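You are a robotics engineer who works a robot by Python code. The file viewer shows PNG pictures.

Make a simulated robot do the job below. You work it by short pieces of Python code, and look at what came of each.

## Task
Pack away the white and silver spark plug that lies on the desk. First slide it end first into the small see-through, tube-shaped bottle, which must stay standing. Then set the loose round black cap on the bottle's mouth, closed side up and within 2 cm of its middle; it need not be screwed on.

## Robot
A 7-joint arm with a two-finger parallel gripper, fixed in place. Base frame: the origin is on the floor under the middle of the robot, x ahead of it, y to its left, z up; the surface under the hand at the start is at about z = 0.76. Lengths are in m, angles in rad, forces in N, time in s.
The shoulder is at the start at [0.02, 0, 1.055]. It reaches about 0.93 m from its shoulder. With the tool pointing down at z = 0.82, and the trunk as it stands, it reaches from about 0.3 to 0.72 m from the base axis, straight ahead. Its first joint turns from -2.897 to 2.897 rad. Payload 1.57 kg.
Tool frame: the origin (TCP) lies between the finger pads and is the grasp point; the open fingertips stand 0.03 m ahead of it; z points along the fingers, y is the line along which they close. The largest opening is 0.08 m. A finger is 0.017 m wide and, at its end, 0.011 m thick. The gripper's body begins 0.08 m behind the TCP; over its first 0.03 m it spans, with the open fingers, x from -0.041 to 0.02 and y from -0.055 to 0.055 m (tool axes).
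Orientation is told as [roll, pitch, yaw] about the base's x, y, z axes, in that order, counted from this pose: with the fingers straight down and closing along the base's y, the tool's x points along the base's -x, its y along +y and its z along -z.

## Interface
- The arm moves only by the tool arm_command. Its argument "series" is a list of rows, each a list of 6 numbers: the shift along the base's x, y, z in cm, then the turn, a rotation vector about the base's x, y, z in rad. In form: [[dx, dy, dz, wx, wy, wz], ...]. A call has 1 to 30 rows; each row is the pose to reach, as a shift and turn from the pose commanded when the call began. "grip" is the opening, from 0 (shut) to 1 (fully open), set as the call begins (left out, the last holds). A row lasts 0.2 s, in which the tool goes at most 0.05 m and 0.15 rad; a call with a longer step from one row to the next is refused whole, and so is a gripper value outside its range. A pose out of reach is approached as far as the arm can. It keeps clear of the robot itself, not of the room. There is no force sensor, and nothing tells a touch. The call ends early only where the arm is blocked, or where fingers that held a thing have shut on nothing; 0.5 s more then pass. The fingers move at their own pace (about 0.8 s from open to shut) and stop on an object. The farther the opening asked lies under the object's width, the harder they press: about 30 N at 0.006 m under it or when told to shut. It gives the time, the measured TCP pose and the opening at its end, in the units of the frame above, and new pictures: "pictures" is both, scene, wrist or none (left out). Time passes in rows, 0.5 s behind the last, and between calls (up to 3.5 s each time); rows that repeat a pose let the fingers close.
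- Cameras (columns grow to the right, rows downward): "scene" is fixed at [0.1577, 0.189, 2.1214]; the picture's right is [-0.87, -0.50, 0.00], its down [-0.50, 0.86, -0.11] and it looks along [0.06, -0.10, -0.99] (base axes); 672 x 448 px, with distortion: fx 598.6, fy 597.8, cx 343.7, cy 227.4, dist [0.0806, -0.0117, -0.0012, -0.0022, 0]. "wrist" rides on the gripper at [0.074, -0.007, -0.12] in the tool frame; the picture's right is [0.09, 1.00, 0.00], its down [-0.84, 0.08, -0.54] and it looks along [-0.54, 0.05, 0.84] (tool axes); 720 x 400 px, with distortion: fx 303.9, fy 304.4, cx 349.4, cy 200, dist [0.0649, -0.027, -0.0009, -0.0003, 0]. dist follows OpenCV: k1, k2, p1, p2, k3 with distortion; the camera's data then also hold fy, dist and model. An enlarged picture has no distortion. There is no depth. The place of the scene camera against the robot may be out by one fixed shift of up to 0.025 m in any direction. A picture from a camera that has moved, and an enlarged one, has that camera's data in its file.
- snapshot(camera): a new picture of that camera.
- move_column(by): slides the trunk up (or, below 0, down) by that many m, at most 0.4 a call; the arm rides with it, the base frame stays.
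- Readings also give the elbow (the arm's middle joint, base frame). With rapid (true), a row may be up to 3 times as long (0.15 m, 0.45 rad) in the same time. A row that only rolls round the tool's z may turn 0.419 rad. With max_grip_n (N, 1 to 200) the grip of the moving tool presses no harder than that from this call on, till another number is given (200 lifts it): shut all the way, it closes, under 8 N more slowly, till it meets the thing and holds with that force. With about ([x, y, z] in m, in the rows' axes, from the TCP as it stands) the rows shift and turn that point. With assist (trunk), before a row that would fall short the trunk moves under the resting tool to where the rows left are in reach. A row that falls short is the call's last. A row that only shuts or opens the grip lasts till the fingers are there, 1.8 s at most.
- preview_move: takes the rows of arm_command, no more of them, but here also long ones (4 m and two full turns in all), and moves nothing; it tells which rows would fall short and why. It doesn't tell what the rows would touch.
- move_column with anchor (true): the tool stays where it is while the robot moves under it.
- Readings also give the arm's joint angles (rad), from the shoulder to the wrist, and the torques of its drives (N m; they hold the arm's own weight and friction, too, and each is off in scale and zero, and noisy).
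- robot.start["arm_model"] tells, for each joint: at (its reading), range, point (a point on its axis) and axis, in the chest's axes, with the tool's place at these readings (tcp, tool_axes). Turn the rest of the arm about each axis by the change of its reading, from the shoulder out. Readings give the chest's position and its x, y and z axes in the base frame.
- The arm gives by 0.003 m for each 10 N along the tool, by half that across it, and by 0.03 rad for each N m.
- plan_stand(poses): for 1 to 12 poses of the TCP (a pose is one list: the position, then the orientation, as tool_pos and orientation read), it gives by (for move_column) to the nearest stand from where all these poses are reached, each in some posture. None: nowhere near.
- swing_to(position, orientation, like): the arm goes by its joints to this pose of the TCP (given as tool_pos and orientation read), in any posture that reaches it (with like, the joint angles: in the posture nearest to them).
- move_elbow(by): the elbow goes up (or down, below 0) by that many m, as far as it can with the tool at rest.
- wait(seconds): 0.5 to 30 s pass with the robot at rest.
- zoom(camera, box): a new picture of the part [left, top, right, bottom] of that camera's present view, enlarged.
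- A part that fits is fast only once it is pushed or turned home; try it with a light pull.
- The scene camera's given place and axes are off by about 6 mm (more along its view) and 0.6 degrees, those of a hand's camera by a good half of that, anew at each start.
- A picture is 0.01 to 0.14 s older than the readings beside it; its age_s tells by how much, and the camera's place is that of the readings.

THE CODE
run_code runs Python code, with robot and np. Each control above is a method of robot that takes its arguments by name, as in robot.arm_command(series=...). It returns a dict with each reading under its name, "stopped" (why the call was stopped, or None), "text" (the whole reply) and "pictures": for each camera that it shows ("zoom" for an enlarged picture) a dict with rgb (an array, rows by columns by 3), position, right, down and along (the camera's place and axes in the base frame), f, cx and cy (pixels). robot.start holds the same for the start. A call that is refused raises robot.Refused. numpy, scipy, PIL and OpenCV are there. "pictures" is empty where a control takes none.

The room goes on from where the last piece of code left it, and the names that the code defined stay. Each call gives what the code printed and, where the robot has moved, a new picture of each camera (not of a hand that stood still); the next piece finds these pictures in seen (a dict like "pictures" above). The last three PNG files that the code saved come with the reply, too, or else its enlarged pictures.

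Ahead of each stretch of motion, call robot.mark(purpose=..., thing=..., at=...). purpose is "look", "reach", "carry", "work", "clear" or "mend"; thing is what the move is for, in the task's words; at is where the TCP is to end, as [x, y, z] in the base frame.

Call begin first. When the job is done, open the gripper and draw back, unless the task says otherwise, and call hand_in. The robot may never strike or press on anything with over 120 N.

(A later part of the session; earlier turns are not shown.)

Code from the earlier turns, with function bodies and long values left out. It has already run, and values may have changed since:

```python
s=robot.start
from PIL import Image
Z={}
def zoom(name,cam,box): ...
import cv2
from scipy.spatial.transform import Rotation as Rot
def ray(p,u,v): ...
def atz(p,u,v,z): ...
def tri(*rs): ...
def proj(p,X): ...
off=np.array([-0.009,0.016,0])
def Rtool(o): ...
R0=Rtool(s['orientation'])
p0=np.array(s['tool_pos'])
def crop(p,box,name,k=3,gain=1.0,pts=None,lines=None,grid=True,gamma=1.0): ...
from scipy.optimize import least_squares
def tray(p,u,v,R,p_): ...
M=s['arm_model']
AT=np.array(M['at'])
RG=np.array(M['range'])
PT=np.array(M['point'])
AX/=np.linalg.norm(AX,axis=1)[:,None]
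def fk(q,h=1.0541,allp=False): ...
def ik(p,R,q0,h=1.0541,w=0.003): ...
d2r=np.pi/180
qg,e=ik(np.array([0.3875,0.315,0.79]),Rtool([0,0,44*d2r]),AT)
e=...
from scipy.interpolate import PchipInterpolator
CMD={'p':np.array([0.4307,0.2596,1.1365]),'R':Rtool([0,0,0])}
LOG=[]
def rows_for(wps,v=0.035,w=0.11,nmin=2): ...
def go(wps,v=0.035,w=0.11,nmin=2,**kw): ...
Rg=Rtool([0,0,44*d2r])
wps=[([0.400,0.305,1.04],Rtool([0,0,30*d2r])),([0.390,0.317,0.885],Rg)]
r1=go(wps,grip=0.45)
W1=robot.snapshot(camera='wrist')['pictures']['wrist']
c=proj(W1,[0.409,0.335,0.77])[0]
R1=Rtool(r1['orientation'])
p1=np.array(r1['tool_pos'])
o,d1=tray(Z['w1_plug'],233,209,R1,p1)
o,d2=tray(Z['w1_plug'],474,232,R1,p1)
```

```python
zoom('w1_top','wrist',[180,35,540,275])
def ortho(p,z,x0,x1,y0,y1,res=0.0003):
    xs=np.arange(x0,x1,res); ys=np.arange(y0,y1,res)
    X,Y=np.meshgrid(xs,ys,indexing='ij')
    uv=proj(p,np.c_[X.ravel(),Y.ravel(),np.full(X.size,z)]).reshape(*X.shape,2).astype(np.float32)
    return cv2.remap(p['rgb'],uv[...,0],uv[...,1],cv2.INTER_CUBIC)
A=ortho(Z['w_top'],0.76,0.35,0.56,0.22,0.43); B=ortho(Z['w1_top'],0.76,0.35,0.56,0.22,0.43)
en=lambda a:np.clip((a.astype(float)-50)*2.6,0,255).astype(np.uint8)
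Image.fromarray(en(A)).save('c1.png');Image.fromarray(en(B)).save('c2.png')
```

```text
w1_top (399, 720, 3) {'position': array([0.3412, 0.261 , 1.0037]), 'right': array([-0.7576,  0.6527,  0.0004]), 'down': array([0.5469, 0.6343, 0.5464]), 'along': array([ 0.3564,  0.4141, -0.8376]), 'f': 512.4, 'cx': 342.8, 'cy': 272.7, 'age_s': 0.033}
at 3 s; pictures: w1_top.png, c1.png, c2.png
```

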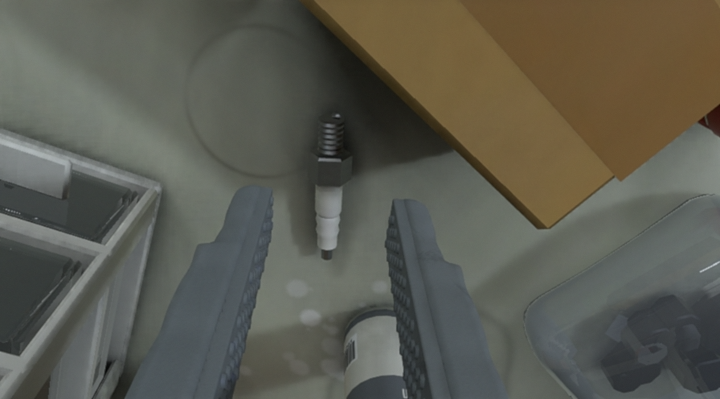

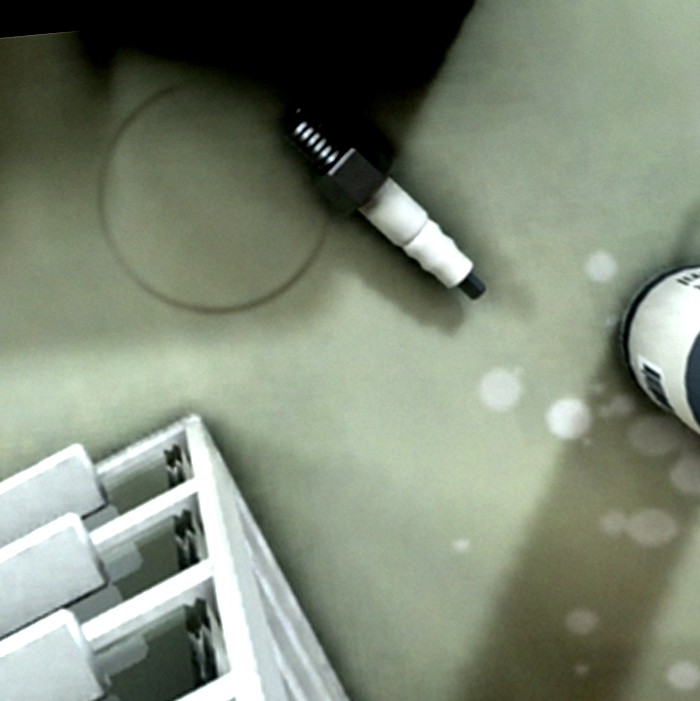

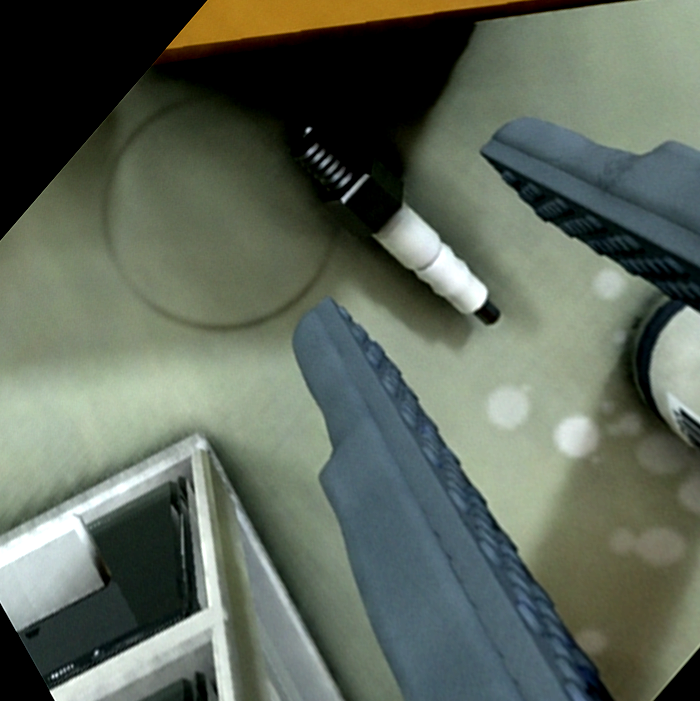

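```python
def hp(a):
    g=a.astype(np.float32).mean(2); return cv2.GaussianBlur(g,(0,0),1.5)-cv2.GaussianBlur(g,(0,0),8)
a,b=hp(A),hp(B)
OBS=[] # (name, pic, reading, u, v)
def o2w(c,r_): return np.array([0.35+r_*0.0003,0.22+c*0.0003,0.76])
for i,(c,r_,hw,hh) in enumerate([(600,266,20,20),(500,389,28,28),(569,417,27,27),(640,526,45,25),(582,621,18,15),(175,250,85,70)]):
    T=a[r_-hh:r_+hh+1,c-hw:c+hw+1]; Sx=b[r_+18-hh-7:r_+18+hh+8,c+7-hw-7:c+7+hw+8]
    m=cv2.matchTemplate(Sx,T,cv2.TM_CCOEFF_NORMED); m=cv2.resize(m,None,fx=10,fy=10,interpolation=cv2.INTER_CUBIC)
    iy,ix=np.unravel_index(m.argmax(),m.shape); dy=(iy+.5)/10-.5+11; dx=(ix+.5)/10-.5
    print(c,r_,dx,dy,m.max())
    if m.max()>0.5:
        OBS.append((f't{i}',Z['w_top'],s,*proj(Z['w_top'],o2w(c,r_))[0])); OBS.append((f't{i}',Z['w1_top'],r1,*proj(Z['w1_top'],o2w(c+dx,r_+dy))[0]))
for n,u0,u1 in [('hexA',(268,158),(322,139)),('hexB',(298,130.5),(377,141.5)),('hexC',(293,196),(321,198)),('hexD',(323,169),(375,200))]:
    OBS.append((n,Z['w_plug'],s,*u0)); OBS.append((n,Z['w1_p2'],r1,*u1))
FING=[(Z['w_fl'],s,440,92,1,-1),(Z['w_fr'],s,248,88,1,1),(Z['w_fl'],s,449,262,-1,-1),(Z['w_fr'],s,210,247,-1,1),(Z['w1_p2'],r1,213,204,1,-1),(Z['w1_p2'],r1,501,230,1,1)]
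def pose(r): return Rtool(r['orientation']),np.array(r['tool_pos'])
def bundle():
    names=sorted({o[0] for o in OBS}); rs=list({id(o[2]):o[2] for o in OBS}.values()); ri={id(r):i for i,r in enumerate(rs)}
    TR=[tray(o[1],o[3],o[4],*pose(o[2])) for o in OBS]; FR=[tray(f[0],f[2],f[3],*pose(f[1])) for f in FING]
    X0=[atz(*[(o[1],o[3],o[4]) for o in OBS if o[0]==n][0],0.77) for n in names]
    def f(x):
        dt=x[:3];dR=Rot.from_rotvec(x[3:6]).as_matrix();zt,tip,nub,hw=x[6:10];E=x[10:10+6*len(rs)].reshape(-1,6);X=x[10+6*len(rs):].reshape(-1,3)
        res=[dt/0.003,x[3:6]/0.005,(E/np.r_[[0.0008]*3,[0.0015]*3]).ravel(),[(nub-0.001)/0.001,(tip-0.028)/0.003,(zt-0.76)/0.005]]
        for ob,(o,d) in zip(OBS,TR):
            R,p=pose(ob[2]); e=E[ri[id(ob[2])]]; R=Rot.from_rotvec(e[3:]).as_matrix()@R; p=p+e[:3]
            v=X[names.index(ob[0])]-(p+R@(o+dt)); res.append((v/np.linalg.norm(v)-R@dR@d)/0.001)
        for fi,(o,d) in zip(FING,FR):
            v=np.array([fi[4]*hw,fi[5]*(fi[1]['finger_gap']/2+nub),tip])-(o+dt); res.append((v/np.linalg.norm(v)-dR@d)/0.002)
        res.append([(X[i,2]-zt)/0.0002 for i,n in enumerate(names) if n[0]=='t'])
        return np.concatenate(res)
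    x0=np.r_[np.zeros(6),0.76,0.028,0.001,0.008,np.zeros(6*len(rs)),np.ravel(X0)]
    r=least_squares(f,x0,x_scale=0.001); sd=np.sqrt(np.diag(np.linalg.inv(r.jac.T@r.jac)))
    print('cost',r.cost,'\nmount',r.x[:6],sd[:6],'\nzt tip nub hw',r.x[6:10],sd[6:10]); print(r.x[10:10+6*len(rs)].reshape(-1,6))
    X=dict(zip(names,r.x[10+6*len(rs):].reshape(-1,3))); print(X)
    return r.x,X
xb,XB=bundle()
for r in (s,r1): print(fk(np.array(r['joint angles']))[0],r['tool_pos'])
```

```text
600 266 11.75 12.55 0.52100575
500 389 7.45 18.25 0.97561437
569 417 7.65 18.25 0.98365104
640 526 8.45 19.05 0.94952524
582 621 11.15 19.35 0.7337887
175 250 4.75 17.35 0.9345038
cost 12.296468309023922 
mount [ 0.0009  0.0035  0.0021  0.0007 -0.0022 -0.0015] [0.0009 0.0006 0.0021 0.0034 0.0032 0.0033] 
zt tip nub hw [0.764  0.0273 0.0007 0.0081] [0.0029 0.0022 0.0003 0.0002]
[[ 0.0002  0.0001  0.0001  0.0001 -0.0003  0.0002]
 [-0.0002 -0.0001 -0.0002  0.0001  0.0001 -0.0002]]
{'hexA': array([0.401 , 0.3191, 0.7821]), 'hexB': array([0.3936, 0.3263, 0.7818]), 'hexC': array([0.4095, 0.328 , 0.7811]), 'hexD': array([0.402 , 0.3353, 0.7807]), 't0': array([0.4286, 0.4021, 0.7639]), 't1': array([0.466 , 0.3718, 0.764 ]), 't2': array([0.4742, 0.3922, 0.7639]), 't3': array([0.5065, 0.4133, 0.7639]), 't4': array([0.5345, 0.3969, 0.764 ]), 't5': array([0.4251, 0.2757, 0.764 ])}
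[0.4303 0.2601 1.1362] [0.4309, 0.2597, 1.1368]
[0.3883 0.317  0.8825] [0.3885, 0.3166, 0.8841]
at 3 s; pictures: none, as the robot has not moved
```

```python
def fix(p,r):
    R,t=pose(r); q=dict(p); D=R@Rot.from_rotvec(xb[3:6]).as_matrix()@R.T
    q['position']=np.array(p['position'])+R@xb[:3]
    for k in ('right','down','along'): q[k]=D@np.array(p[k])
    return q
P=fix(Z['w1_p2'],r1)
a_=atz(P,353,38,0.7735); b_=atz(P,342,366,0.772); ed=(b_-a_); print(a_,b_,np.linalg.norm(ed),np.degrees(np.arctan2(ed[1],ed[0]))); ed[2]=0; ed/=np.linalg.norm(ed)
g=(XB['hexA']+XB['hexB'])/2-0.012*ed; print(g)
yawg=np.arctan2(ed[1],ed[0]); Rg=Rtool([0,0,yawg])
robot.mark(purpose='reach',thing='spark plug',at=[g[0],g[1],0.794])
r2=go([([g[0]+0.001,g[1],0.812],Rg)],v=0.025)
W2=robot.snapshot(camera='wrist')['pictures']['wrist']
zoom('w2_p','wrist',[218,110,470,250])
zoom('w2_top','wrist',[120,50,570,300])
```

```text
[0.3862 0.3106 0.7735] [0.4359 0.3633 0.772 ] 0.07251839278061885 46.67728393141932
[0.3891 0.314  0.7819]
5 rows; clock: 4.3
tool_pos: [0.3897, 0.3117, 0.8116]
orientation: [0.0, 0.002, 0.812]
finger_gap: 0.0359
joint angles: [-0.578, 0.74, 0.162, 1.813, -0.192, 0.606, 0.045]
joint torques: [-0.9, -16.19, 1.59, -5.26, -0.22, 0.02, 0.12]
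elbow: [0.2379, 0.1508, 1.2983]
joints allow a turn about the tool's z of: [4.014, -3.665]
trunk travel left (down, up): [-0.235, 0.245]
chest position: [-0.0006, 0.0001, 1.0541]
chest axes: [[1.0, 0.0, 0.0], [0.0, 1.0, 0.0], [0.0, 0.0, 1.0]]
w2_p (399, 720, 3) {'position': array([0.3458, 0.2555, 0.9333]), 'right': array([-0.787 ,  0.6169, -0.0012]), 'down': array([0.5183, 0.6622, 0.5413]), 'along': array([ 0.3347,  0.4253, -0.8408]), 'f': 870.5, 'cx': 374.8, 'cy': 255.8, 'age_s': 0.036}
w2_top (399, 720, 3) {'position': array([0.3458, 0.2555, 0.9333]), 'right': array([-0.787 ,  0.6169, -0.0012]), 'down': array([0.5183, 0.6622, 0.5413]), 'along': array([ 0.3347,  0.4253, -0.8408]), 'f': 490.9, 'cx': 366.3, 'cy': 238.2, 'age_s': 0.036}
at 4 s; pictures: scene, wrist, w2_p.png, w2_top.png
```

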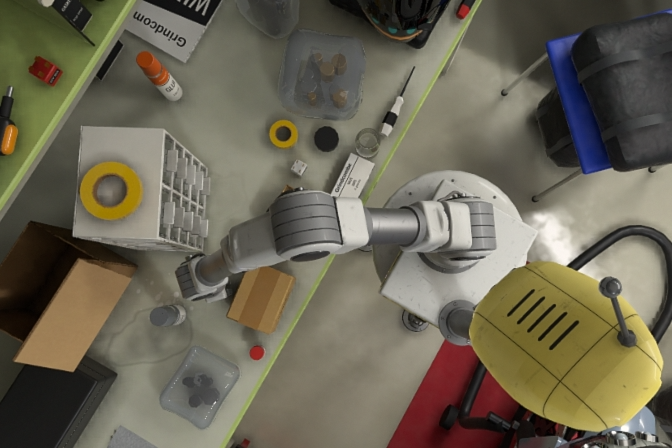

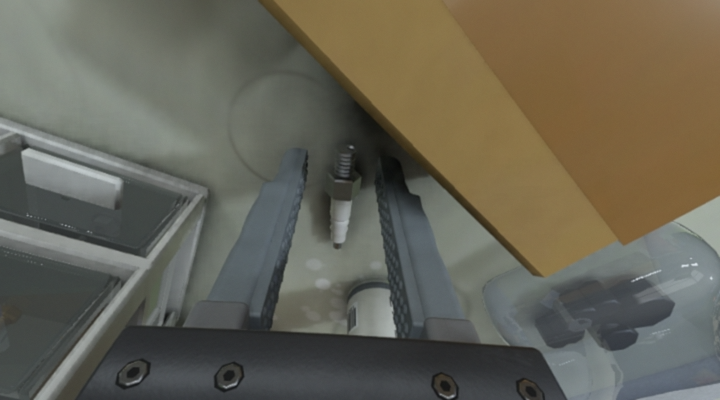

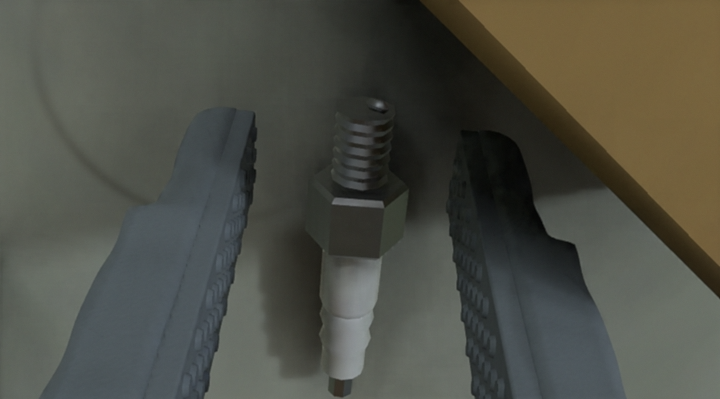

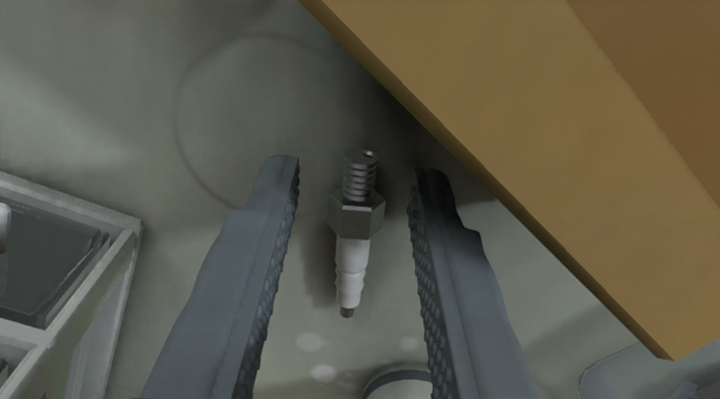

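```python
crop(Z['w2_p'],(290,85,430,399),'c1',3,1.6)
C=ortho(Z['w2_top'],0.76,0.35,0.56,0.22,0.43); Image.fromarray(en(C)).save('c2.png')
cc=hp(C)
OBS=[o for o in OBS if o[0] not in('t0','t4')]
for i,(c,r_,hw,hh) in [(1,(500,389,28,28)),(2,(569,417,27,27)),(5,(175,250,85,70))]:
    if i==5: c2,r2_,hw,hh=135,215,42,85
    else: c2,r2_=c,r_
    T=a[r2_-hh:r2_+hh+1,c2-hw:c2+hw+1]; Sx=cc[r2_+18-hh-12:r2_+18+hh+13,c2+7-hw-12:c2+7+hw+13]
    m=cv2.matchTemplate(Sx,T,cv2.TM_CCOEFF_NORMED); m=cv2.resize(m,None,fx=10,fy=10,interpolation=cv2.INTER_CUBIC)
    iy,ix=np.unravel_index(m.argmax(),m.shape); dy=(iy+.5)/10-.5+6; dx=(ix+.5)/10-.5-5
    print(c,r_,dx,dy,m.max())
    if m.max()>0.7: OBS.append((f't{i}',Z['w2_top'],r2,*proj(Z['w2_top'],o2w(c+dx,r_+dy))[0]))
for n,u in [('hexA',(332,203)),('hexB',(384,208)),('hexC',(329.5,254)),('hexD',(379.5,258))]: OBS.append((n,Z['w2_p'],r2,*u))
xb,XB=bundle()
R2,p2=pose(r2)
for n in ('hexA','hexB','hexC','hexD'): print(n,R2.T@(XB[n]-p2))
print('carton',tri(ray(fix(W1,r1),469,173),ray(fix(W2,r2),541,277)))
```

```text
500 389 10.25 23.35 0.96659535
569 417 10.649999999999999 23.55 0.97510386
175 250 1.8499999999999996 21.35 0.8625456
cost 11.915608067379194 
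mount [ 0.0009  0.0037  0.0022  0.002  -0.0026 -0.0012] [0.0009 0.0006 0.0021 0.0031 0.0028 0.0033] 
zt tip nub hw [0.7645 0.0273 0.0007 0.008 ] [0.0025 0.0021 0.0003 0.0002]
[[ 0.0002  0.      0.     -0.0001 -0.0003 -0.0002]
 [-0.0002 -0.0006  0.0002 -0.0002  0.0001  0.0003]
 [ 0.      0.0005 -0.0003  0.0002 -0.     -0.0001]]
{'hexA': array([0.4013, 0.3187, 0.7819]), 'hexB': array([0.3938, 0.3256, 0.7822]), 'hexC': array([0.4094, 0.3275, 0.7816]), 'hexD': array([0.4019, 0.3345, 0.7817]), 't1': array([0.466 , 0.3712, 0.7645]), 't2': array([0.4742, 0.3914, 0.7645]), 't3': array([0.5064, 0.4126, 0.7645]), 't5': array([0.4252, 0.2751, 0.7645])}
hexA [-0.0131 -0.0036  0.0297]
hexB [-0.013   0.0067  0.0293]
hexC [-0.0251 -0.0034  0.0299]
hexD [-0.025   0.0069  0.0298]
carton (array([0.3404, 0.3672, 0.851 ]), [np.float64(0.00023566516442231737), np.float64(0.00023566516442236174)])
at 4 s; pictures: c1.png, c2.png
```

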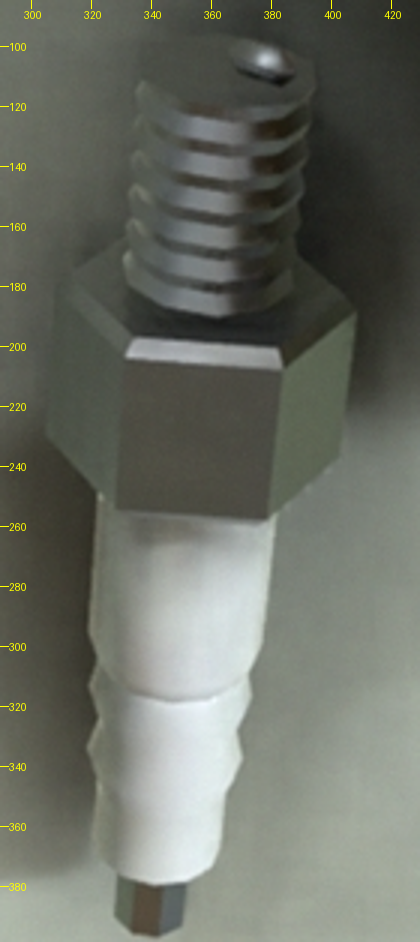

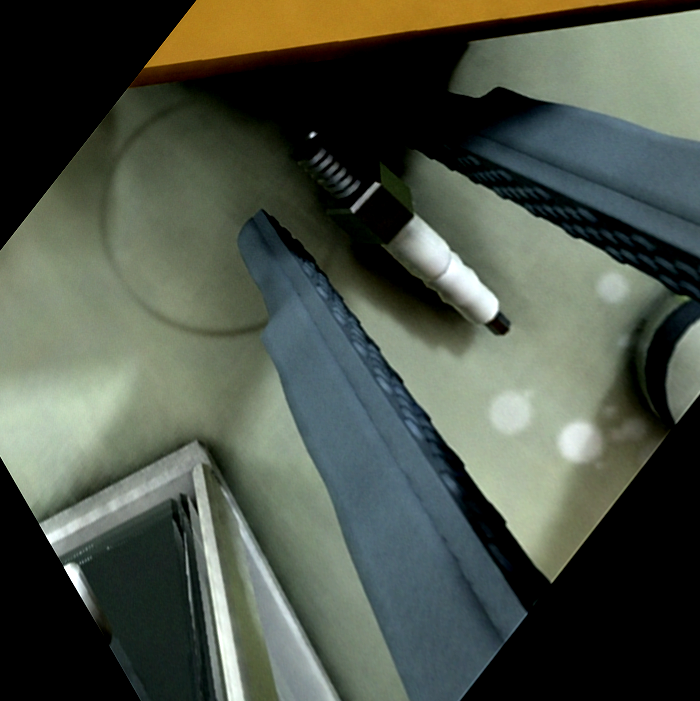

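```python
pg=CMD['p']+R2@np.array([-0.0012,0.0012,0.0188])
robot.mark(purpose='reach',thing='spark plug',at=pg.tolist())
r3=go([(pg,Rg)],v=0.02)
r4=robot.arm_command(series=[[0]*6],grip=0.0); print(r4['text'])
zoom('w4_p','wrist',[218,120,470,260])
```

```text
3 rows; clock: 5.2
tool_pos: [0.3899, 0.3157, 0.7939]
orientation: [0.0, 0.002, 0.812]
finger_gap: 0.0359
joint angles: [-0.588, 0.782, 0.154, 1.806, -0.199, 0.571, 0.054]
joint torques: [-1.37, -16.51, 1.45, -4.98, -0.26, 0.04, 0.22]
elbow: [0.2466, 0.1543, 1.2878]
joints allow a turn about the tool's z of: [4.014, -3.665]
trunk travel left (down, up): [-0.235, 0.245]
chest position: [-0.0006, 0.0001, 1.0541]
chest axes: [[1.0, 0.0, 0.0], [0.0, 1.0, -0.0001], [0.0, 0.0001, 1.0]]
clock: 6.0
tool_pos: [0.3898, 0.3157, 0.794]
orientation: [0.0, 0.002, 0.812]
finger_gap: 0.0102
joint angles: [-0.588, 0.78, 0.154, 1.806, -0.199, 0.571, 0.054]
joint torques: [-1.12, -16.24, 1.72, -5.34, -0.23, 0.13, 0.13]
elbow: [0.2466, 0.1543, 1.2878]
joints allow a turn about the tool's z of: [4.014, -3.665]
trunk travel left (down, up): [-0.235, 0.245]
chest position: [-0.0006, 0.0001, 1.0541]
chest axes: [[1.0, 0.0, 0.0], [0.0, 1.0, 0.0], [0.0, 0.0, 1.0]]
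w4_p (399, 720, 3) {'position': array([0.3447, 0.2572, 0.9132]), 'right': array([-0.7861,  0.6181,  0.001 ]), 'down': array([0.5206, 0.6613, 0.54  ]), 'along': array([ 0.3331,  0.425 , -0.8417]), 'f': 869.5, 'cx': 374.8, 'cy': 227.3, 'age_s': 0.028}
at 6 s; pictures: scene, wrist, w4_p.png
```

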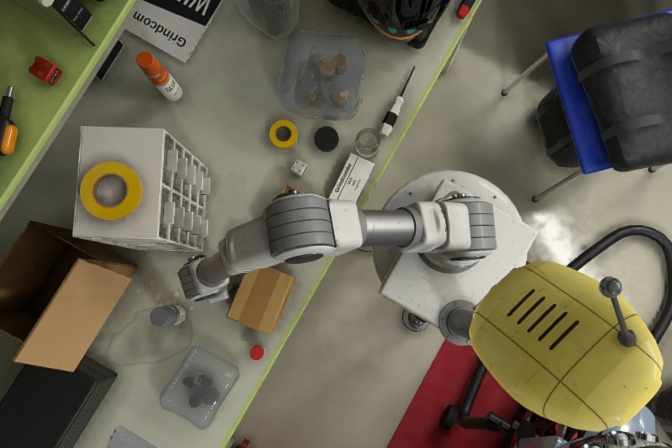

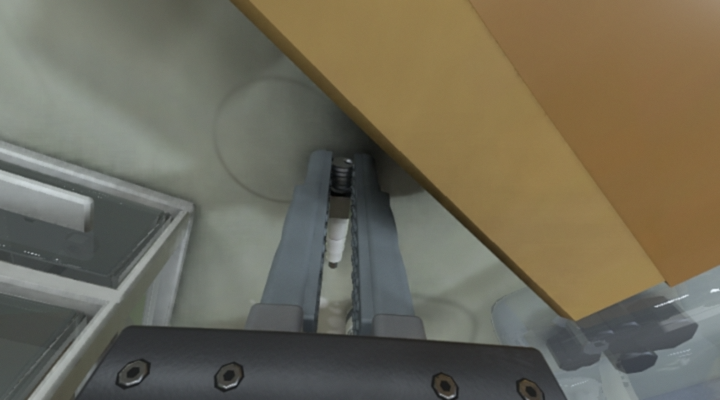

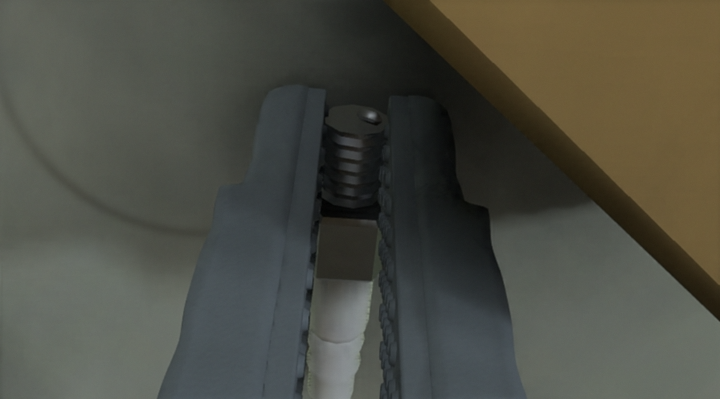

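```python
cab=np.array([[0.475,0.279],[0.463,0.262],[0.545,0.10],[0.565,0.107],[0.70,0.18],[0.61,0.35]],np.float32)
def check(wps,q=None,v=0.035,w=0.11):
    X=rows_for(wps,v,w); q=np.array(LOG[-1]['joint angles']) if q is None else q
    for x in X:
        p=CMD['p']+x[:3]/100; R=Rot.from_rotvec(x[3:]).as_matrix()@CMD['R']; q,e=ik(p,R,q); J=fk(q,allp=True)[2]
        dist=lambda a:-cv2.pointPolygonTest(cab,(float(a[0]),float(a[1])),True)
        body=min(dist(p+R@np.array([a,b,c])) for a in(-.041,.02) for b in(-.055,0,.055) for c in(-.08,-.12))
        print(p.round(3),q.round(2),round(e,4),'wrist',J[5].round(3),round(dist(J[5]),3),'body',round(body,3))
    print(robot.preview_move(series=X.tolist())['text'])
wps=[([0.388,0.314,0.89],Rg),([0.34,0.23,0.95],Rtool([0,4*d2r,50*d2r])),([0.292,0.0,0.96],Rtool([0,48*d2r,56*d2r]))]
check(wps)
```

```text
[0.39  0.316 0.806] [-0.58  0.75  0.16  1.81 -0.2   0.59  0.05] 0.0 wrist [0.39  0.316 1.031] 0.091 body 0.033
[0.39  0.315 0.834] [-0.57  0.69  0.17  1.81 -0.18  0.65  0.04] 0.0 wrist [0.39  0.315 1.059] 0.091 body 0.033
[0.389 0.315 0.867] [-0.56  0.63  0.19  1.81 -0.17  0.72  0.03] 0.0 wrist [0.389 0.315 1.092] 0.091 body 0.033
[0.388 0.314 0.892] [-0.55  0.58  0.2   1.81 -0.15  0.77  0.02] 0.0 wrist [0.388 0.314 1.117] 0.091 body 0.033
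[0.378 0.3   0.915] [-0.53  0.51  0.21  1.85 -0.14  0.81 -0.01] 0.0 wrist [0.38  0.301 1.14 ] 0.092 body 0.031
[0.361 0.272 0.935] [-0.5   0.42  0.22  1.93 -0.12  0.84 -0.06] 0.0 wrist [0.365 0.278 1.16 ] 0.099 body 0.032
[0.345 0.241 0.948] [-0.46  0.34  0.22  2.01 -0.11  0.86 -0.12] 0.0 wrist [0.353 0.251 1.173] 0.111 body 0.05
[0.335 0.214 0.952] [-0.43  0.29  0.21  2.06 -0.11  0.89 -0.18] 0.0 wrist [0.348 0.23  1.176] 0.12 body 0.067
[0.326 0.187 0.954] [-0.4   0.26  0.2   2.1  -0.12  0.93 -0.22] 0.0 wrist [0.346 0.212 1.176] 0.127 body 0.081
[0.318 0.158 0.956] [-0.38  0.25  0.18  2.12 -0.15  0.99 -0.25] 0.0 wrist [0.347 0.198 1.175] 0.132 body 0.093
[0.31  0.129 0.957] [-0.36  0.25  0.16  2.14 -0.19  1.06 -0.28] 0.0 wrist [0.351 0.185 1.171] 0.135 body 0.104
[0.303 0.098 0.959] [-0.35  0.26  0.14  2.15 -0.24  1.13 -0.3 ] 0.0 wrist [0.357 0.173 1.164] 0.134 body 0.114
[0.298 0.067 0.959] [-0.34  0.29  0.11  2.15 -0.31  1.21 -0.31] 0.0 wrist [0.365 0.163 1.151] 0.132 body 0.124
[0.294 0.034 0.96 ] [-0.33  0.34  0.08  2.15 -0.38  1.29 -0.32] 0.0 wrist [0.375 0.152 1.134] 0.128 body 0.133
[0.292 0.009 0.96 ] [-0.33  0.38  0.05  2.15 -0.44  1.34 -0.32] 0.0 wrist [0.383 0.142 1.117] 0.126 body 0.14
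[ 0.292 -0.     0.96 ] [-0.33  0.4   0.04  2.15 -0.46  1.36 -0.32] 0.0 wrist [0.385 0.139 1.111] 0.125 body 0.142
every row is in reach
at 6 s; pictures: scene, wrist
```

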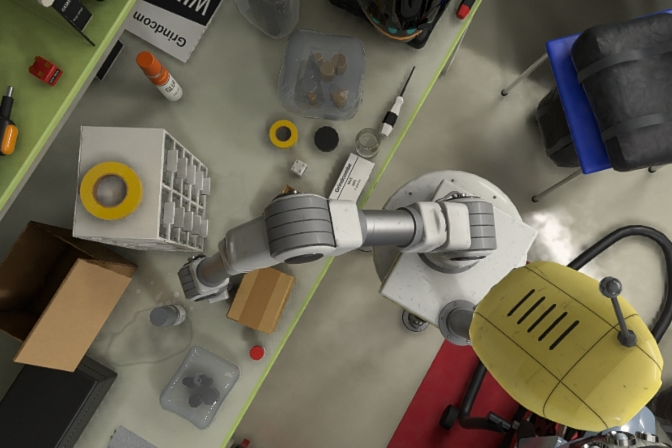

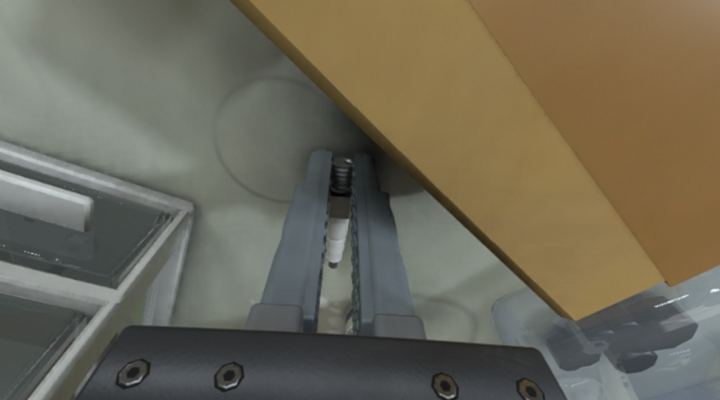

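```python
wps=[([0.388,0.315,0.89],Rg),([0.335,0.235,0.95],Rtool([0,4*d2r,50*d2r])),([0.292,0.0,0.96],Rtool([0,48*d2r,56*d2r]))]
robot.mark(purpose='carry',thing='spark plug',at=[0.28,-0.095,0.867])
r5=go(wps)
W5=robot.snapshot(camera='wrist')['pictures']['wrist']
c=proj(W5,[0.274,-0.113,0.81])[0]; print(c)
t=int(max(0,c[1]-60)); zoom('w5_b','wrist',[int(c[0]-108),t,int(c[0]+108),t+120])
c=proj(W5,[0.363,-0.082,0.78])[0]; print(c)
t=int(max(0,c[1]-50)); zoom('w5_c','wrist',[int(c[0]-90),t,int(c[0]+90),t+100])
zoom('w5_p','wrist',[218,135,470,275])
```

```text
16 rows; clock: 9.7
tool_pos: [0.2914, -0.0009, 0.9601]
orientation: [0.0, 0.842, 0.977]
finger_gap: 0.0102
joint angles: [-0.309, 0.401, 0.061, 2.147, -0.471, 1.368, -0.318]
joint torques: [-1.44, -10.88, 0.55, -5.17, -0.53, 1.04, 0.12]
elbow: [0.1824, 0.0509, 1.3728]
joints allow a turn about the tool's z of: [5.061, -3.316]
trunk travel left (down, up): [-0.235, 0.245]
chest position: [-0.0006, 0.0001, 1.0541]
chest axes: [[1.0, 0.0, 0.0], [0.0, 1.0, 0.0], [0.0, 0.0, 1.0]]
[297.4553 134.1295]
w5_b (399, 720, 3) {'position': array([0.3202, 0.0305, 1.0958]), 'right': array([-0.86  ,  0.5053,  0.0707]), 'down': array([ 0.4723,  0.8409, -0.2639]), 'along': array([-0.1928, -0.1937, -0.962 ]), 'f': 1023.6, 'cx': 532.2, 'cy': 418.2, 'age_s': 0.027}
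[237.385  208.6231]
w5_c (399, 720, 3) {'position': array([0.3202, 0.0305, 1.0958]), 'right': array([-0.86  ,  0.5053,  0.0707]), 'down': array([ 0.4723,  0.8409, -0.2639]), 'along': array([-0.1928, -0.1937, -0.962 ]), 'f': 1215.6, 'cx': 800.3, 'cy': 167.4, 'age_s': 0.027}
w5_p (399, 720, 3) {'position': array([0.3202, 0.0305, 1.0958]), 'right': array([-0.86  ,  0.5053,  0.0707]), 'down': array([ 0.4723,  0.8409, -0.2639]), 'along': array([-0.1928, -0.1937, -0.962 ]), 'f': 869.5, 'cx': 374.8, 'cy': 185.0, 'age_s': 0.027}
at 10 s; pictures: scene, wrist, w5_b.png, w5_c.png, w5_p.png
```

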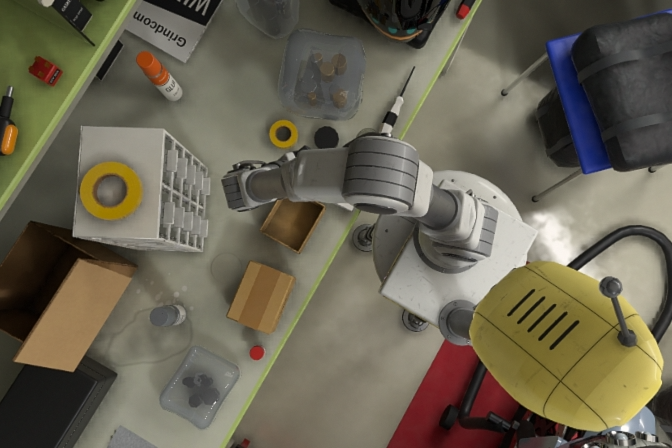

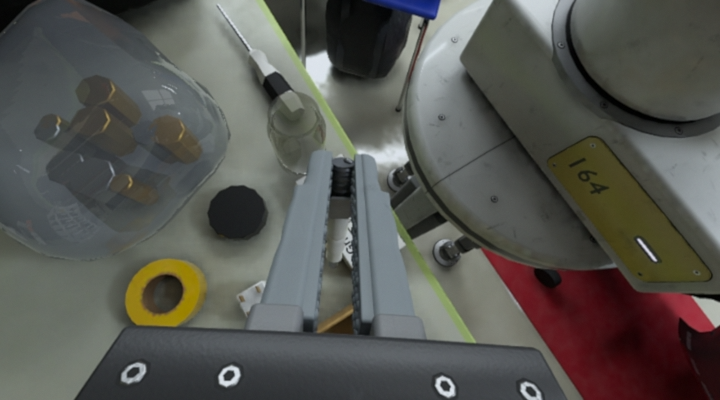

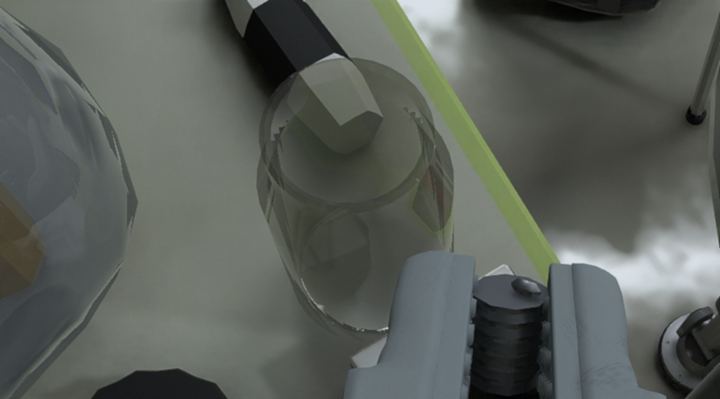

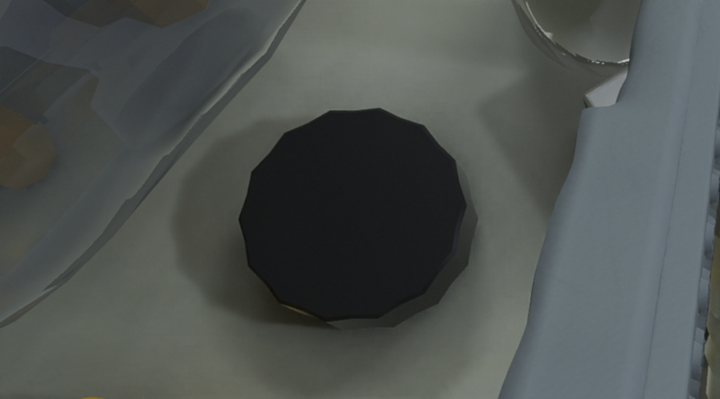

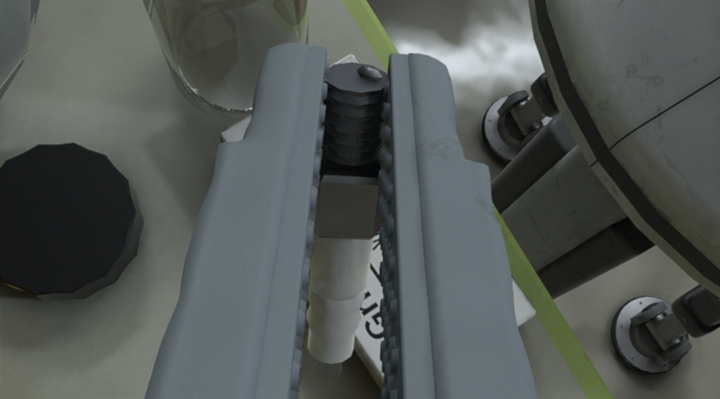

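```python
zoom('z5','scene',[230,165,380,265])
crop(Z['w5_b'],(235,40,535,380),'c1',3,1.7)
crop(Z['w5_c'],(220,90,500,345),'c2',3,1.5,gamma=0.7)
```

```text
z5 (448, 672, 3) {'position': array([0.1577, 0.189 , 2.1214]), 'right': array([-0.8659, -0.5001,  0.    ]), 'down': array([-0.497 ,  0.8605, -0.1118]), 'along': array([ 0.0559, -0.0968, -0.9937]), 'f': 2681.1, 'cx': 508.1, 'cy': 279.3, 'age_s': 0.076}
at 10 s; pictures: z5.png, c1.png, c2.png
```

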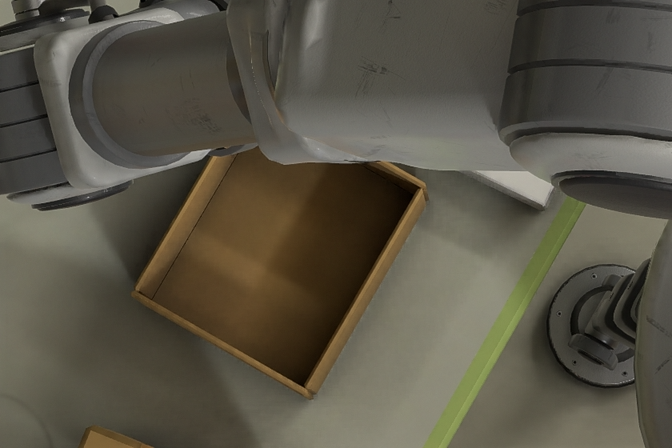

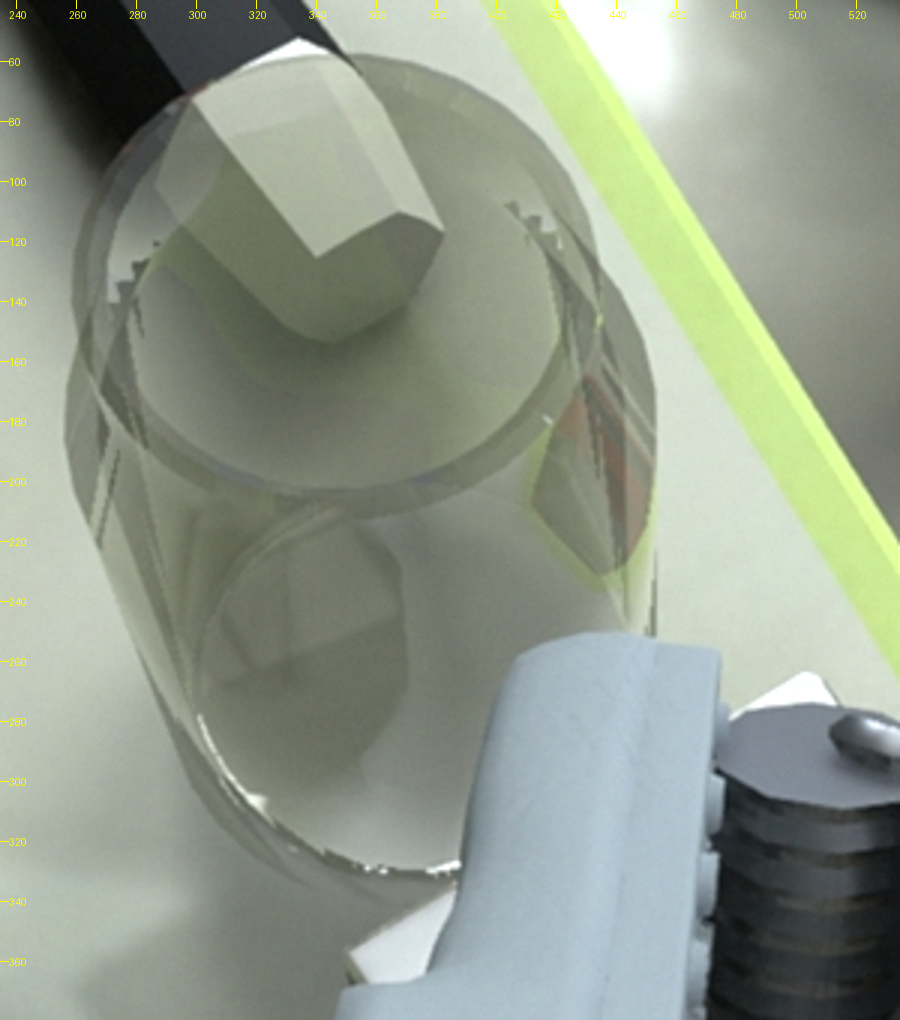

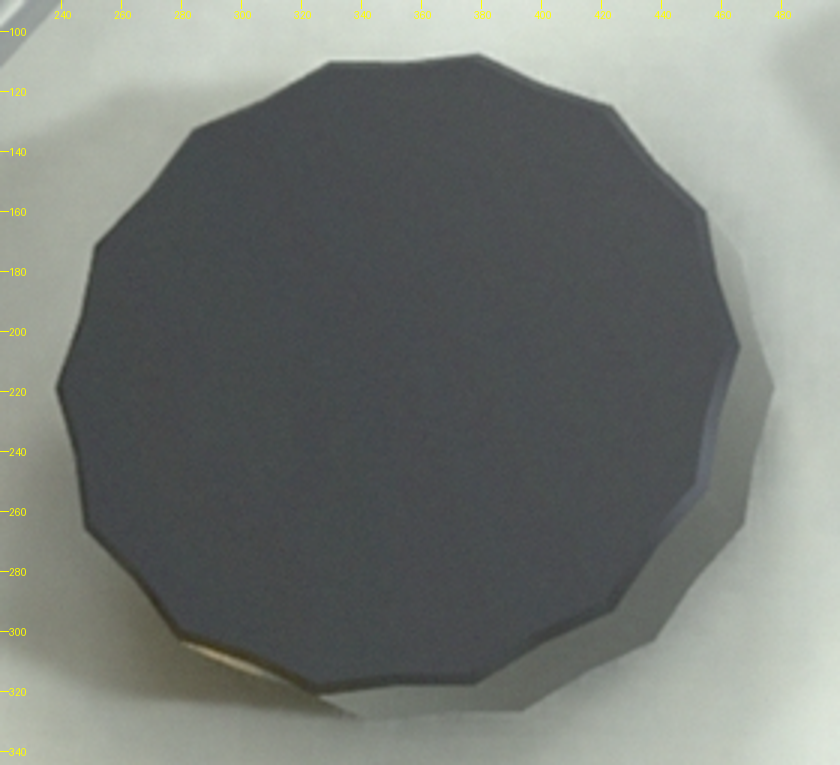

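```python
def circ(p,uv,z):
    X=np.array([atz(p,u,v,z)[:2] for u,v in uv]); k=np.linalg.lstsq(np.c_[2*X,np.ones(len(X))],(X**2).sum(1),rcond=None)[0]
    r=np.sqrt(k[2]+k[0]**2+k[1]**2); return np.r_[k[:2],r,np.std(np.linalg.norm(X-k[:2],axis=1))]
Pb=fix(Z['w5_b'],r5); Pc=fix(Z['w5_c'],r5)
mo=[(258,135),(270,97),(297,71),(355,57),(400,71),(425,98),(434,135),(425,168),(400,195),(345,212),(300,201),(270,172)]
mos=[(408,134),(346,196),(470,196),(408,258.5)]
for z in (0.84,0.845,0.85,0.855,0.86): print('mouth',z,circ(Pb,mo,z),circ(Z['z_bottle'],mos,z))
fl=[(300,265),(310,230),(345,208),(302,283),(320,310),(350,327),(385,329)]
for z in (0.764,0.768): print('floor',z,circ(Pb,fl,z))
cp=[(238,219),(250,171),(283,133),(329,110),(379,107),(424,125),(455,160),(466,205),(456,252),(424,293),(378,317),(326,321),(279,303),(247,265)]
cps=[(83,197),(92,163),(116,138),(148,125),(182,127),(210,144),(229,171),(234,203)]
for z in (0.775,0.78,0.785,0.79): print('cap',z,circ(Pc,cp,z),circ(Z['z_bottle'],cps,z),atz(Pc,466,205,z),atz(Pc,378,317,z))
print('cap bottom',atz(Pc,478,218,0.763),atz(Pc,394,326,0.763))
print('scene off at stain',XB['t2']-atz(Z['z_plug'],102,264,0.763))
Pp=fix(Z['w5_p'],r5)
for z in (0.77,0.78,0.79,0.80): print('valvebox',z,atz(Pb,350,357,z)-atz(Z['z_bottle'],307,286,z),atz(Pb,503,264,z)-atz(Z['z_a1'],451,189,z))
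for z in (0.79,0.80,0.81,0.82): print('openbox',z,atz(Z['z5'],140,291,z),atz(Z['z5'],153,297,0.765), atz(fix(Z['w_top'],s),210,30,z),atz(fix(Z['w_top'],s),218,22,0.763))
R5,p5=pose(r5)
for n,(u,v) in dict(hexA=(319,180),hexB=(377,183),hexC=(316,236),hexD=(373,239)).items():
    o,d=tray(Pp,u,v,R5,p5); print(n,o+d*(0.012-o[2])/d[2])
for n,(u,v) in dict(end=(356,78),term=(328,370)).items():
    o,d=tray(Pp,u,v,R5,p5); print(n,o+d*(0.021-o[2])/d[2])
```

```text
mouth 0.84 [ 0.2689 -0.1158  0.024   0.0002] [ 0.2822 -0.133   0.0229  0.0003]
mouth 0.845 [ 0.2698 -0.1129  0.0235  0.0002] [ 0.2817 -0.1318  0.0228  0.0003]
mouth 0.85 [ 0.2707 -0.1101  0.0231  0.0001] [ 0.2812 -0.1305  0.0228  0.0003]
mouth 0.855 [ 0.2716 -0.1072  0.0226  0.0001] [ 0.2808 -0.1293  0.0227  0.0003]
mouth 0.86 [ 0.2726 -0.1043  0.0221  0.0001] [ 0.2803 -0.128   0.0226  0.0003]
floor 0.764 [ 0.2719 -0.1104  0.0238  0.0004]
floor 0.768 [ 0.2724 -0.1087  0.0235  0.0004]
cap 0.775 [ 0.3619 -0.0806  0.0293  0.0001] [ 0.371  -0.101   0.029   0.0001] [ 0.3355 -0.0678  0.775 ] [ 0.3682 -0.052   0.775 ]
cap 0.78 [ 0.3612 -0.0788  0.0289  0.0001] [ 0.3702 -0.0999  0.0289  0.0001] [ 0.3352 -0.0662  0.78  ] [ 0.3673 -0.0507  0.78  ]
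cap 0.785 [ 0.3604 -0.0771  0.0284  0.0001] [ 0.3694 -0.0988  0.0288  0.0001] [ 0.3349 -0.0647  0.785 ] [ 0.3665 -0.0494  0.785 ]
cap 0.79 [ 0.3597 -0.0753  0.028   0.0001] [ 0.3686 -0.0978  0.0286  0.0001] [ 0.3346 -0.0631  0.79  ] [ 0.3657 -0.0481  0.79  ]
cap bottom [ 0.3351 -0.0666  0.763 ] [ 0.3675 -0.0508  0.763 ]
scene off at stain [-0.0081  0.0167  0.0015]
valvebox 0.77 [-0.0114  0.0188  0.    ] [-0.0133  0.0197  0.    ]
valvebox 0.78 [-0.0096  0.0201  0.    ] [-0.0101  0.0211  0.    ]
valvebox 0.79 [-0.0078  0.0214  0.    ] [-0.0069  0.0225  0.    ]
valvebox 0.8 [-0.006   0.0227  0.    ] [-0.0036  0.0239  0.    ]
openbox 0.79 [0.3889 0.1563 0.79  ] [0.3859 0.1551 0.765 ] [0.3794 0.1782 0.79  ] [0.3764 0.1782 0.763 ]
openbox 0.8 [0.3871 0.1566 0.8   ] [0.3859 0.1551 0.765 ] [0.3789 0.1799 0.8   ] [0.3764 0.1782 0.763 ]
openbox 0.81 [0.3854 0.1568 0.81  ] [0.3859 0.1551 0.765 ] [0.3785 0.1816 0.81  ] [0.3764 0.1782 0.763 ]
openbox 0.82 [0.3837 0.1571 0.82  ] [0.3859 0.1551 0.765 ] [0.378  0.1833 0.82  ] [0.3764 0.1782 0.763 ]
hexA [-0.0106 -0.0048  0.012 ]
hexB [-0.0103  0.0056  0.012 ]
hexC [-0.0231 -0.0046  0.012 ]
hexD [-0.0228  0.0061  0.012 ]
end [0.0058 0.0003 0.021 ]
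term [-0.0665  0.0001  0.021 ]
at 10 s; pictures: none, as the robot has not moved
```

```python
mouth=np.array([0.2712,-0.1090,0.8515])
Ri=Rtool([0,85*d2r,66*d2r])
def tcp_for(R,h,xy=None):
    # TCP such that the plug's axis passes the mouth's middle and the held point is h above it
    m=mouth.copy()
    if xy is not None: m[:2]=xy
    return m+R[:,0]*h/R[2,0]-R[:,2]*0.021
wps=[(tcp_for(Ri,0.098)+np.array([0,0.002,0]),Rtool([0,82*d2r,65.5*d2r])),(tcp_for(Ri,0.075),Ri),(tcp_for(Ri,0.052),Ri)]
check(wps,v=0.02,w=0.10)
for x in rows_for(wps,0.02,0.10):
    R=Rot.from_rotvec(x[3:]).as_matrix()@CMD['R']; print(CMD['p']+x[:3]/100+R@np.array([-0.0665,0,0.021])-mouth)
```

```text
[ 0.29  -0.008  0.96 ] [-0.31  0.41  0.05  2.15 -0.5   1.38 -0.31] 0.0 wrist [0.385 0.137 1.104] 0.126 body 0.146
[ 0.287 -0.027  0.96 ] [-0.32  0.45  0.03  2.17 -0.56  1.41 -0.3 ] 0.0 wrist [0.384 0.131 1.087] 0.13 body 0.155
[ 0.283 -0.049  0.959] [-0.32  0.49  0.01  2.19 -0.63  1.44 -0.29] 0.0 wrist [0.381 0.124 1.065] 0.135 body 0.166
[ 0.281 -0.066  0.958] [-0.33  0.54 -0.02  2.21 -0.7   1.47 -0.27] 0.0 wrist [0.378 0.117 1.045] 0.141 body 0.176
[ 0.278 -0.08   0.957] [-0.34  0.59 -0.04  2.22 -0.75  1.49 -0.25] 0.0 wrist [0.375 0.112 1.025] 0.147 body 0.185
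[ 0.277 -0.09   0.955] [-0.35  0.63 -0.06  2.23 -0.78  1.51 -0.22] 0.0 wrist [0.372 0.108 1.007] 0.151 body 0.192
[ 0.276 -0.095  0.953] [-0.36  0.68 -0.07  2.23 -0.81  1.53 -0.2 ] 0.0 wrist [0.369 0.106 0.991] 0.154 body 0.196
[ 0.276 -0.096  0.945] [-0.37  0.74 -0.08  2.22 -0.82  1.55 -0.17] 0.0 wrist [0.368 0.108 0.971] 0.154 body 0.198
[ 0.277 -0.096  0.924] [-0.37  0.82 -0.08  2.19 -0.82  1.53 -0.14] 0.0 wrist [0.368 0.109 0.944] 0.154 body 0.198
[ 0.278 -0.095  0.91 ] [-0.37  0.86 -0.08  2.17 -0.82  1.52 -0.12] 0.0 wrist [0.369 0.11  0.93 ] 0.153 body 0.197
[ 0.278 -0.094  0.905] [-0.38  0.87 -0.07  2.17 -0.81  1.51 -0.11] 0.0 wrist [0.369 0.111 0.925] 0.152 body 0.197
every row is in reach
[0.0338 0.1226 0.0439]
[0.0268 0.0988 0.0416]
[0.019  0.0713 0.0393]
[0.0126 0.0478 0.0375]
[0.0076 0.0287 0.0359]
[0.0038 0.0145 0.0342]
[0.0011 0.0054 0.0323]
[-0.0003  0.001   0.0253]
[-0.0002 -0.0006  0.0043]
[ 0.0003  0.0005 -0.0092]
[ 0.0005  0.0011 -0.0142]
at 10 s; pictures: scene, wrist
```

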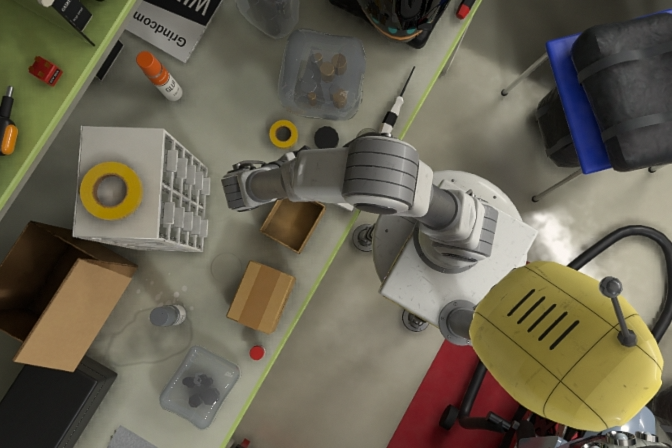

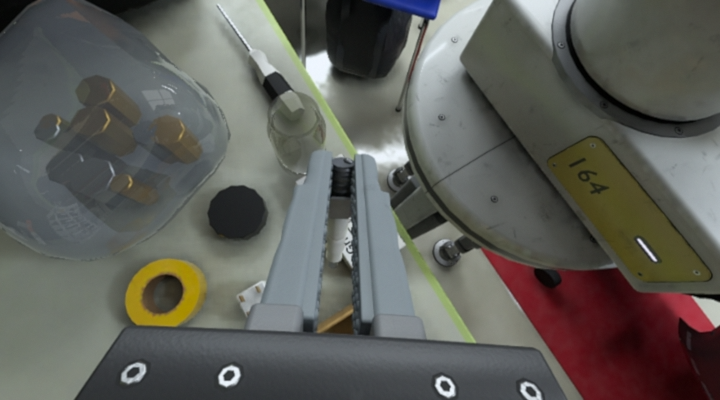

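```python
robot.mark(purpose='carry',thing='spark plug',at=tcp_for(Ri,0.013).tolist())
r6=go(wps,v=0.02,w=0.10)
def ring(c,r,n=48): t=np.linspace(0,2*np.pi,n); return np.array(c)+np.c_[r*np.cos(t),r*np.sin(t),0*t]
zoom('z6','scene',[310,108,422,183])
zoom('w6','wrist',[180,135,504,315])
P=fix(Z['w6'],r6)
crop(P,(230,20,480,399),'c1',3,1.5,pts=proj(P,ring(mouth,0.023)))
```

```text
11 rows; clock: 12.2
tool_pos: [0.2771, -0.0932, 0.9059]
orientation: [0.011, 1.482, 1.164]
finger_gap: 0.0102
joint angles: [-0.374, 0.871, -0.072, 2.169, -0.812, 1.51, -0.113]
joint torques: [-0.91, -14.14, 0.18, -2.1, -0.27, 1.22, 0.09]
elbow: [0.2958, 0.1062, 1.2599]
joints allow a turn about the tool's z of: [4.712, -3.142]
trunk travel left (down, up): [-0.235, 0.245]
chest position: [-0.0006, 0.0001, 1.0541]
chest axes: [[1.0, 0.0, 0.0], [0.0, 1.0, 0.0], [0.0, 0.0, 1.0]]
z6 (448, 672, 3) {'position': array([0.1577, 0.189 , 2.1214]), 'right': array([-0.8659, -0.5001,  0.    ]), 'down': array([-0.497 ,  0.8605, -0.1118]), 'along': array([ 0.0559, -0.0968, -0.9937]), 'f': 3586.5, 'cx': 202.3, 'cy': 713.6, 'age_s': 0.081}
w6 (399, 720, 3) {'position': array([0.3302, 0.0076, 0.99  ]), 'right': array([-0.9127,  0.398 ,  0.0926]), 'down': array([ 0.1795,  0.5941, -0.7842]), 'along': array([-0.3671, -0.6991, -0.6136]), 'f': 678.1, 'cx': 375.6, 'cy': 144.2, 'age_s': 0.031}
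at 12 s; pictures: scene, wrist, z6.png, w6.png, c1.png
```

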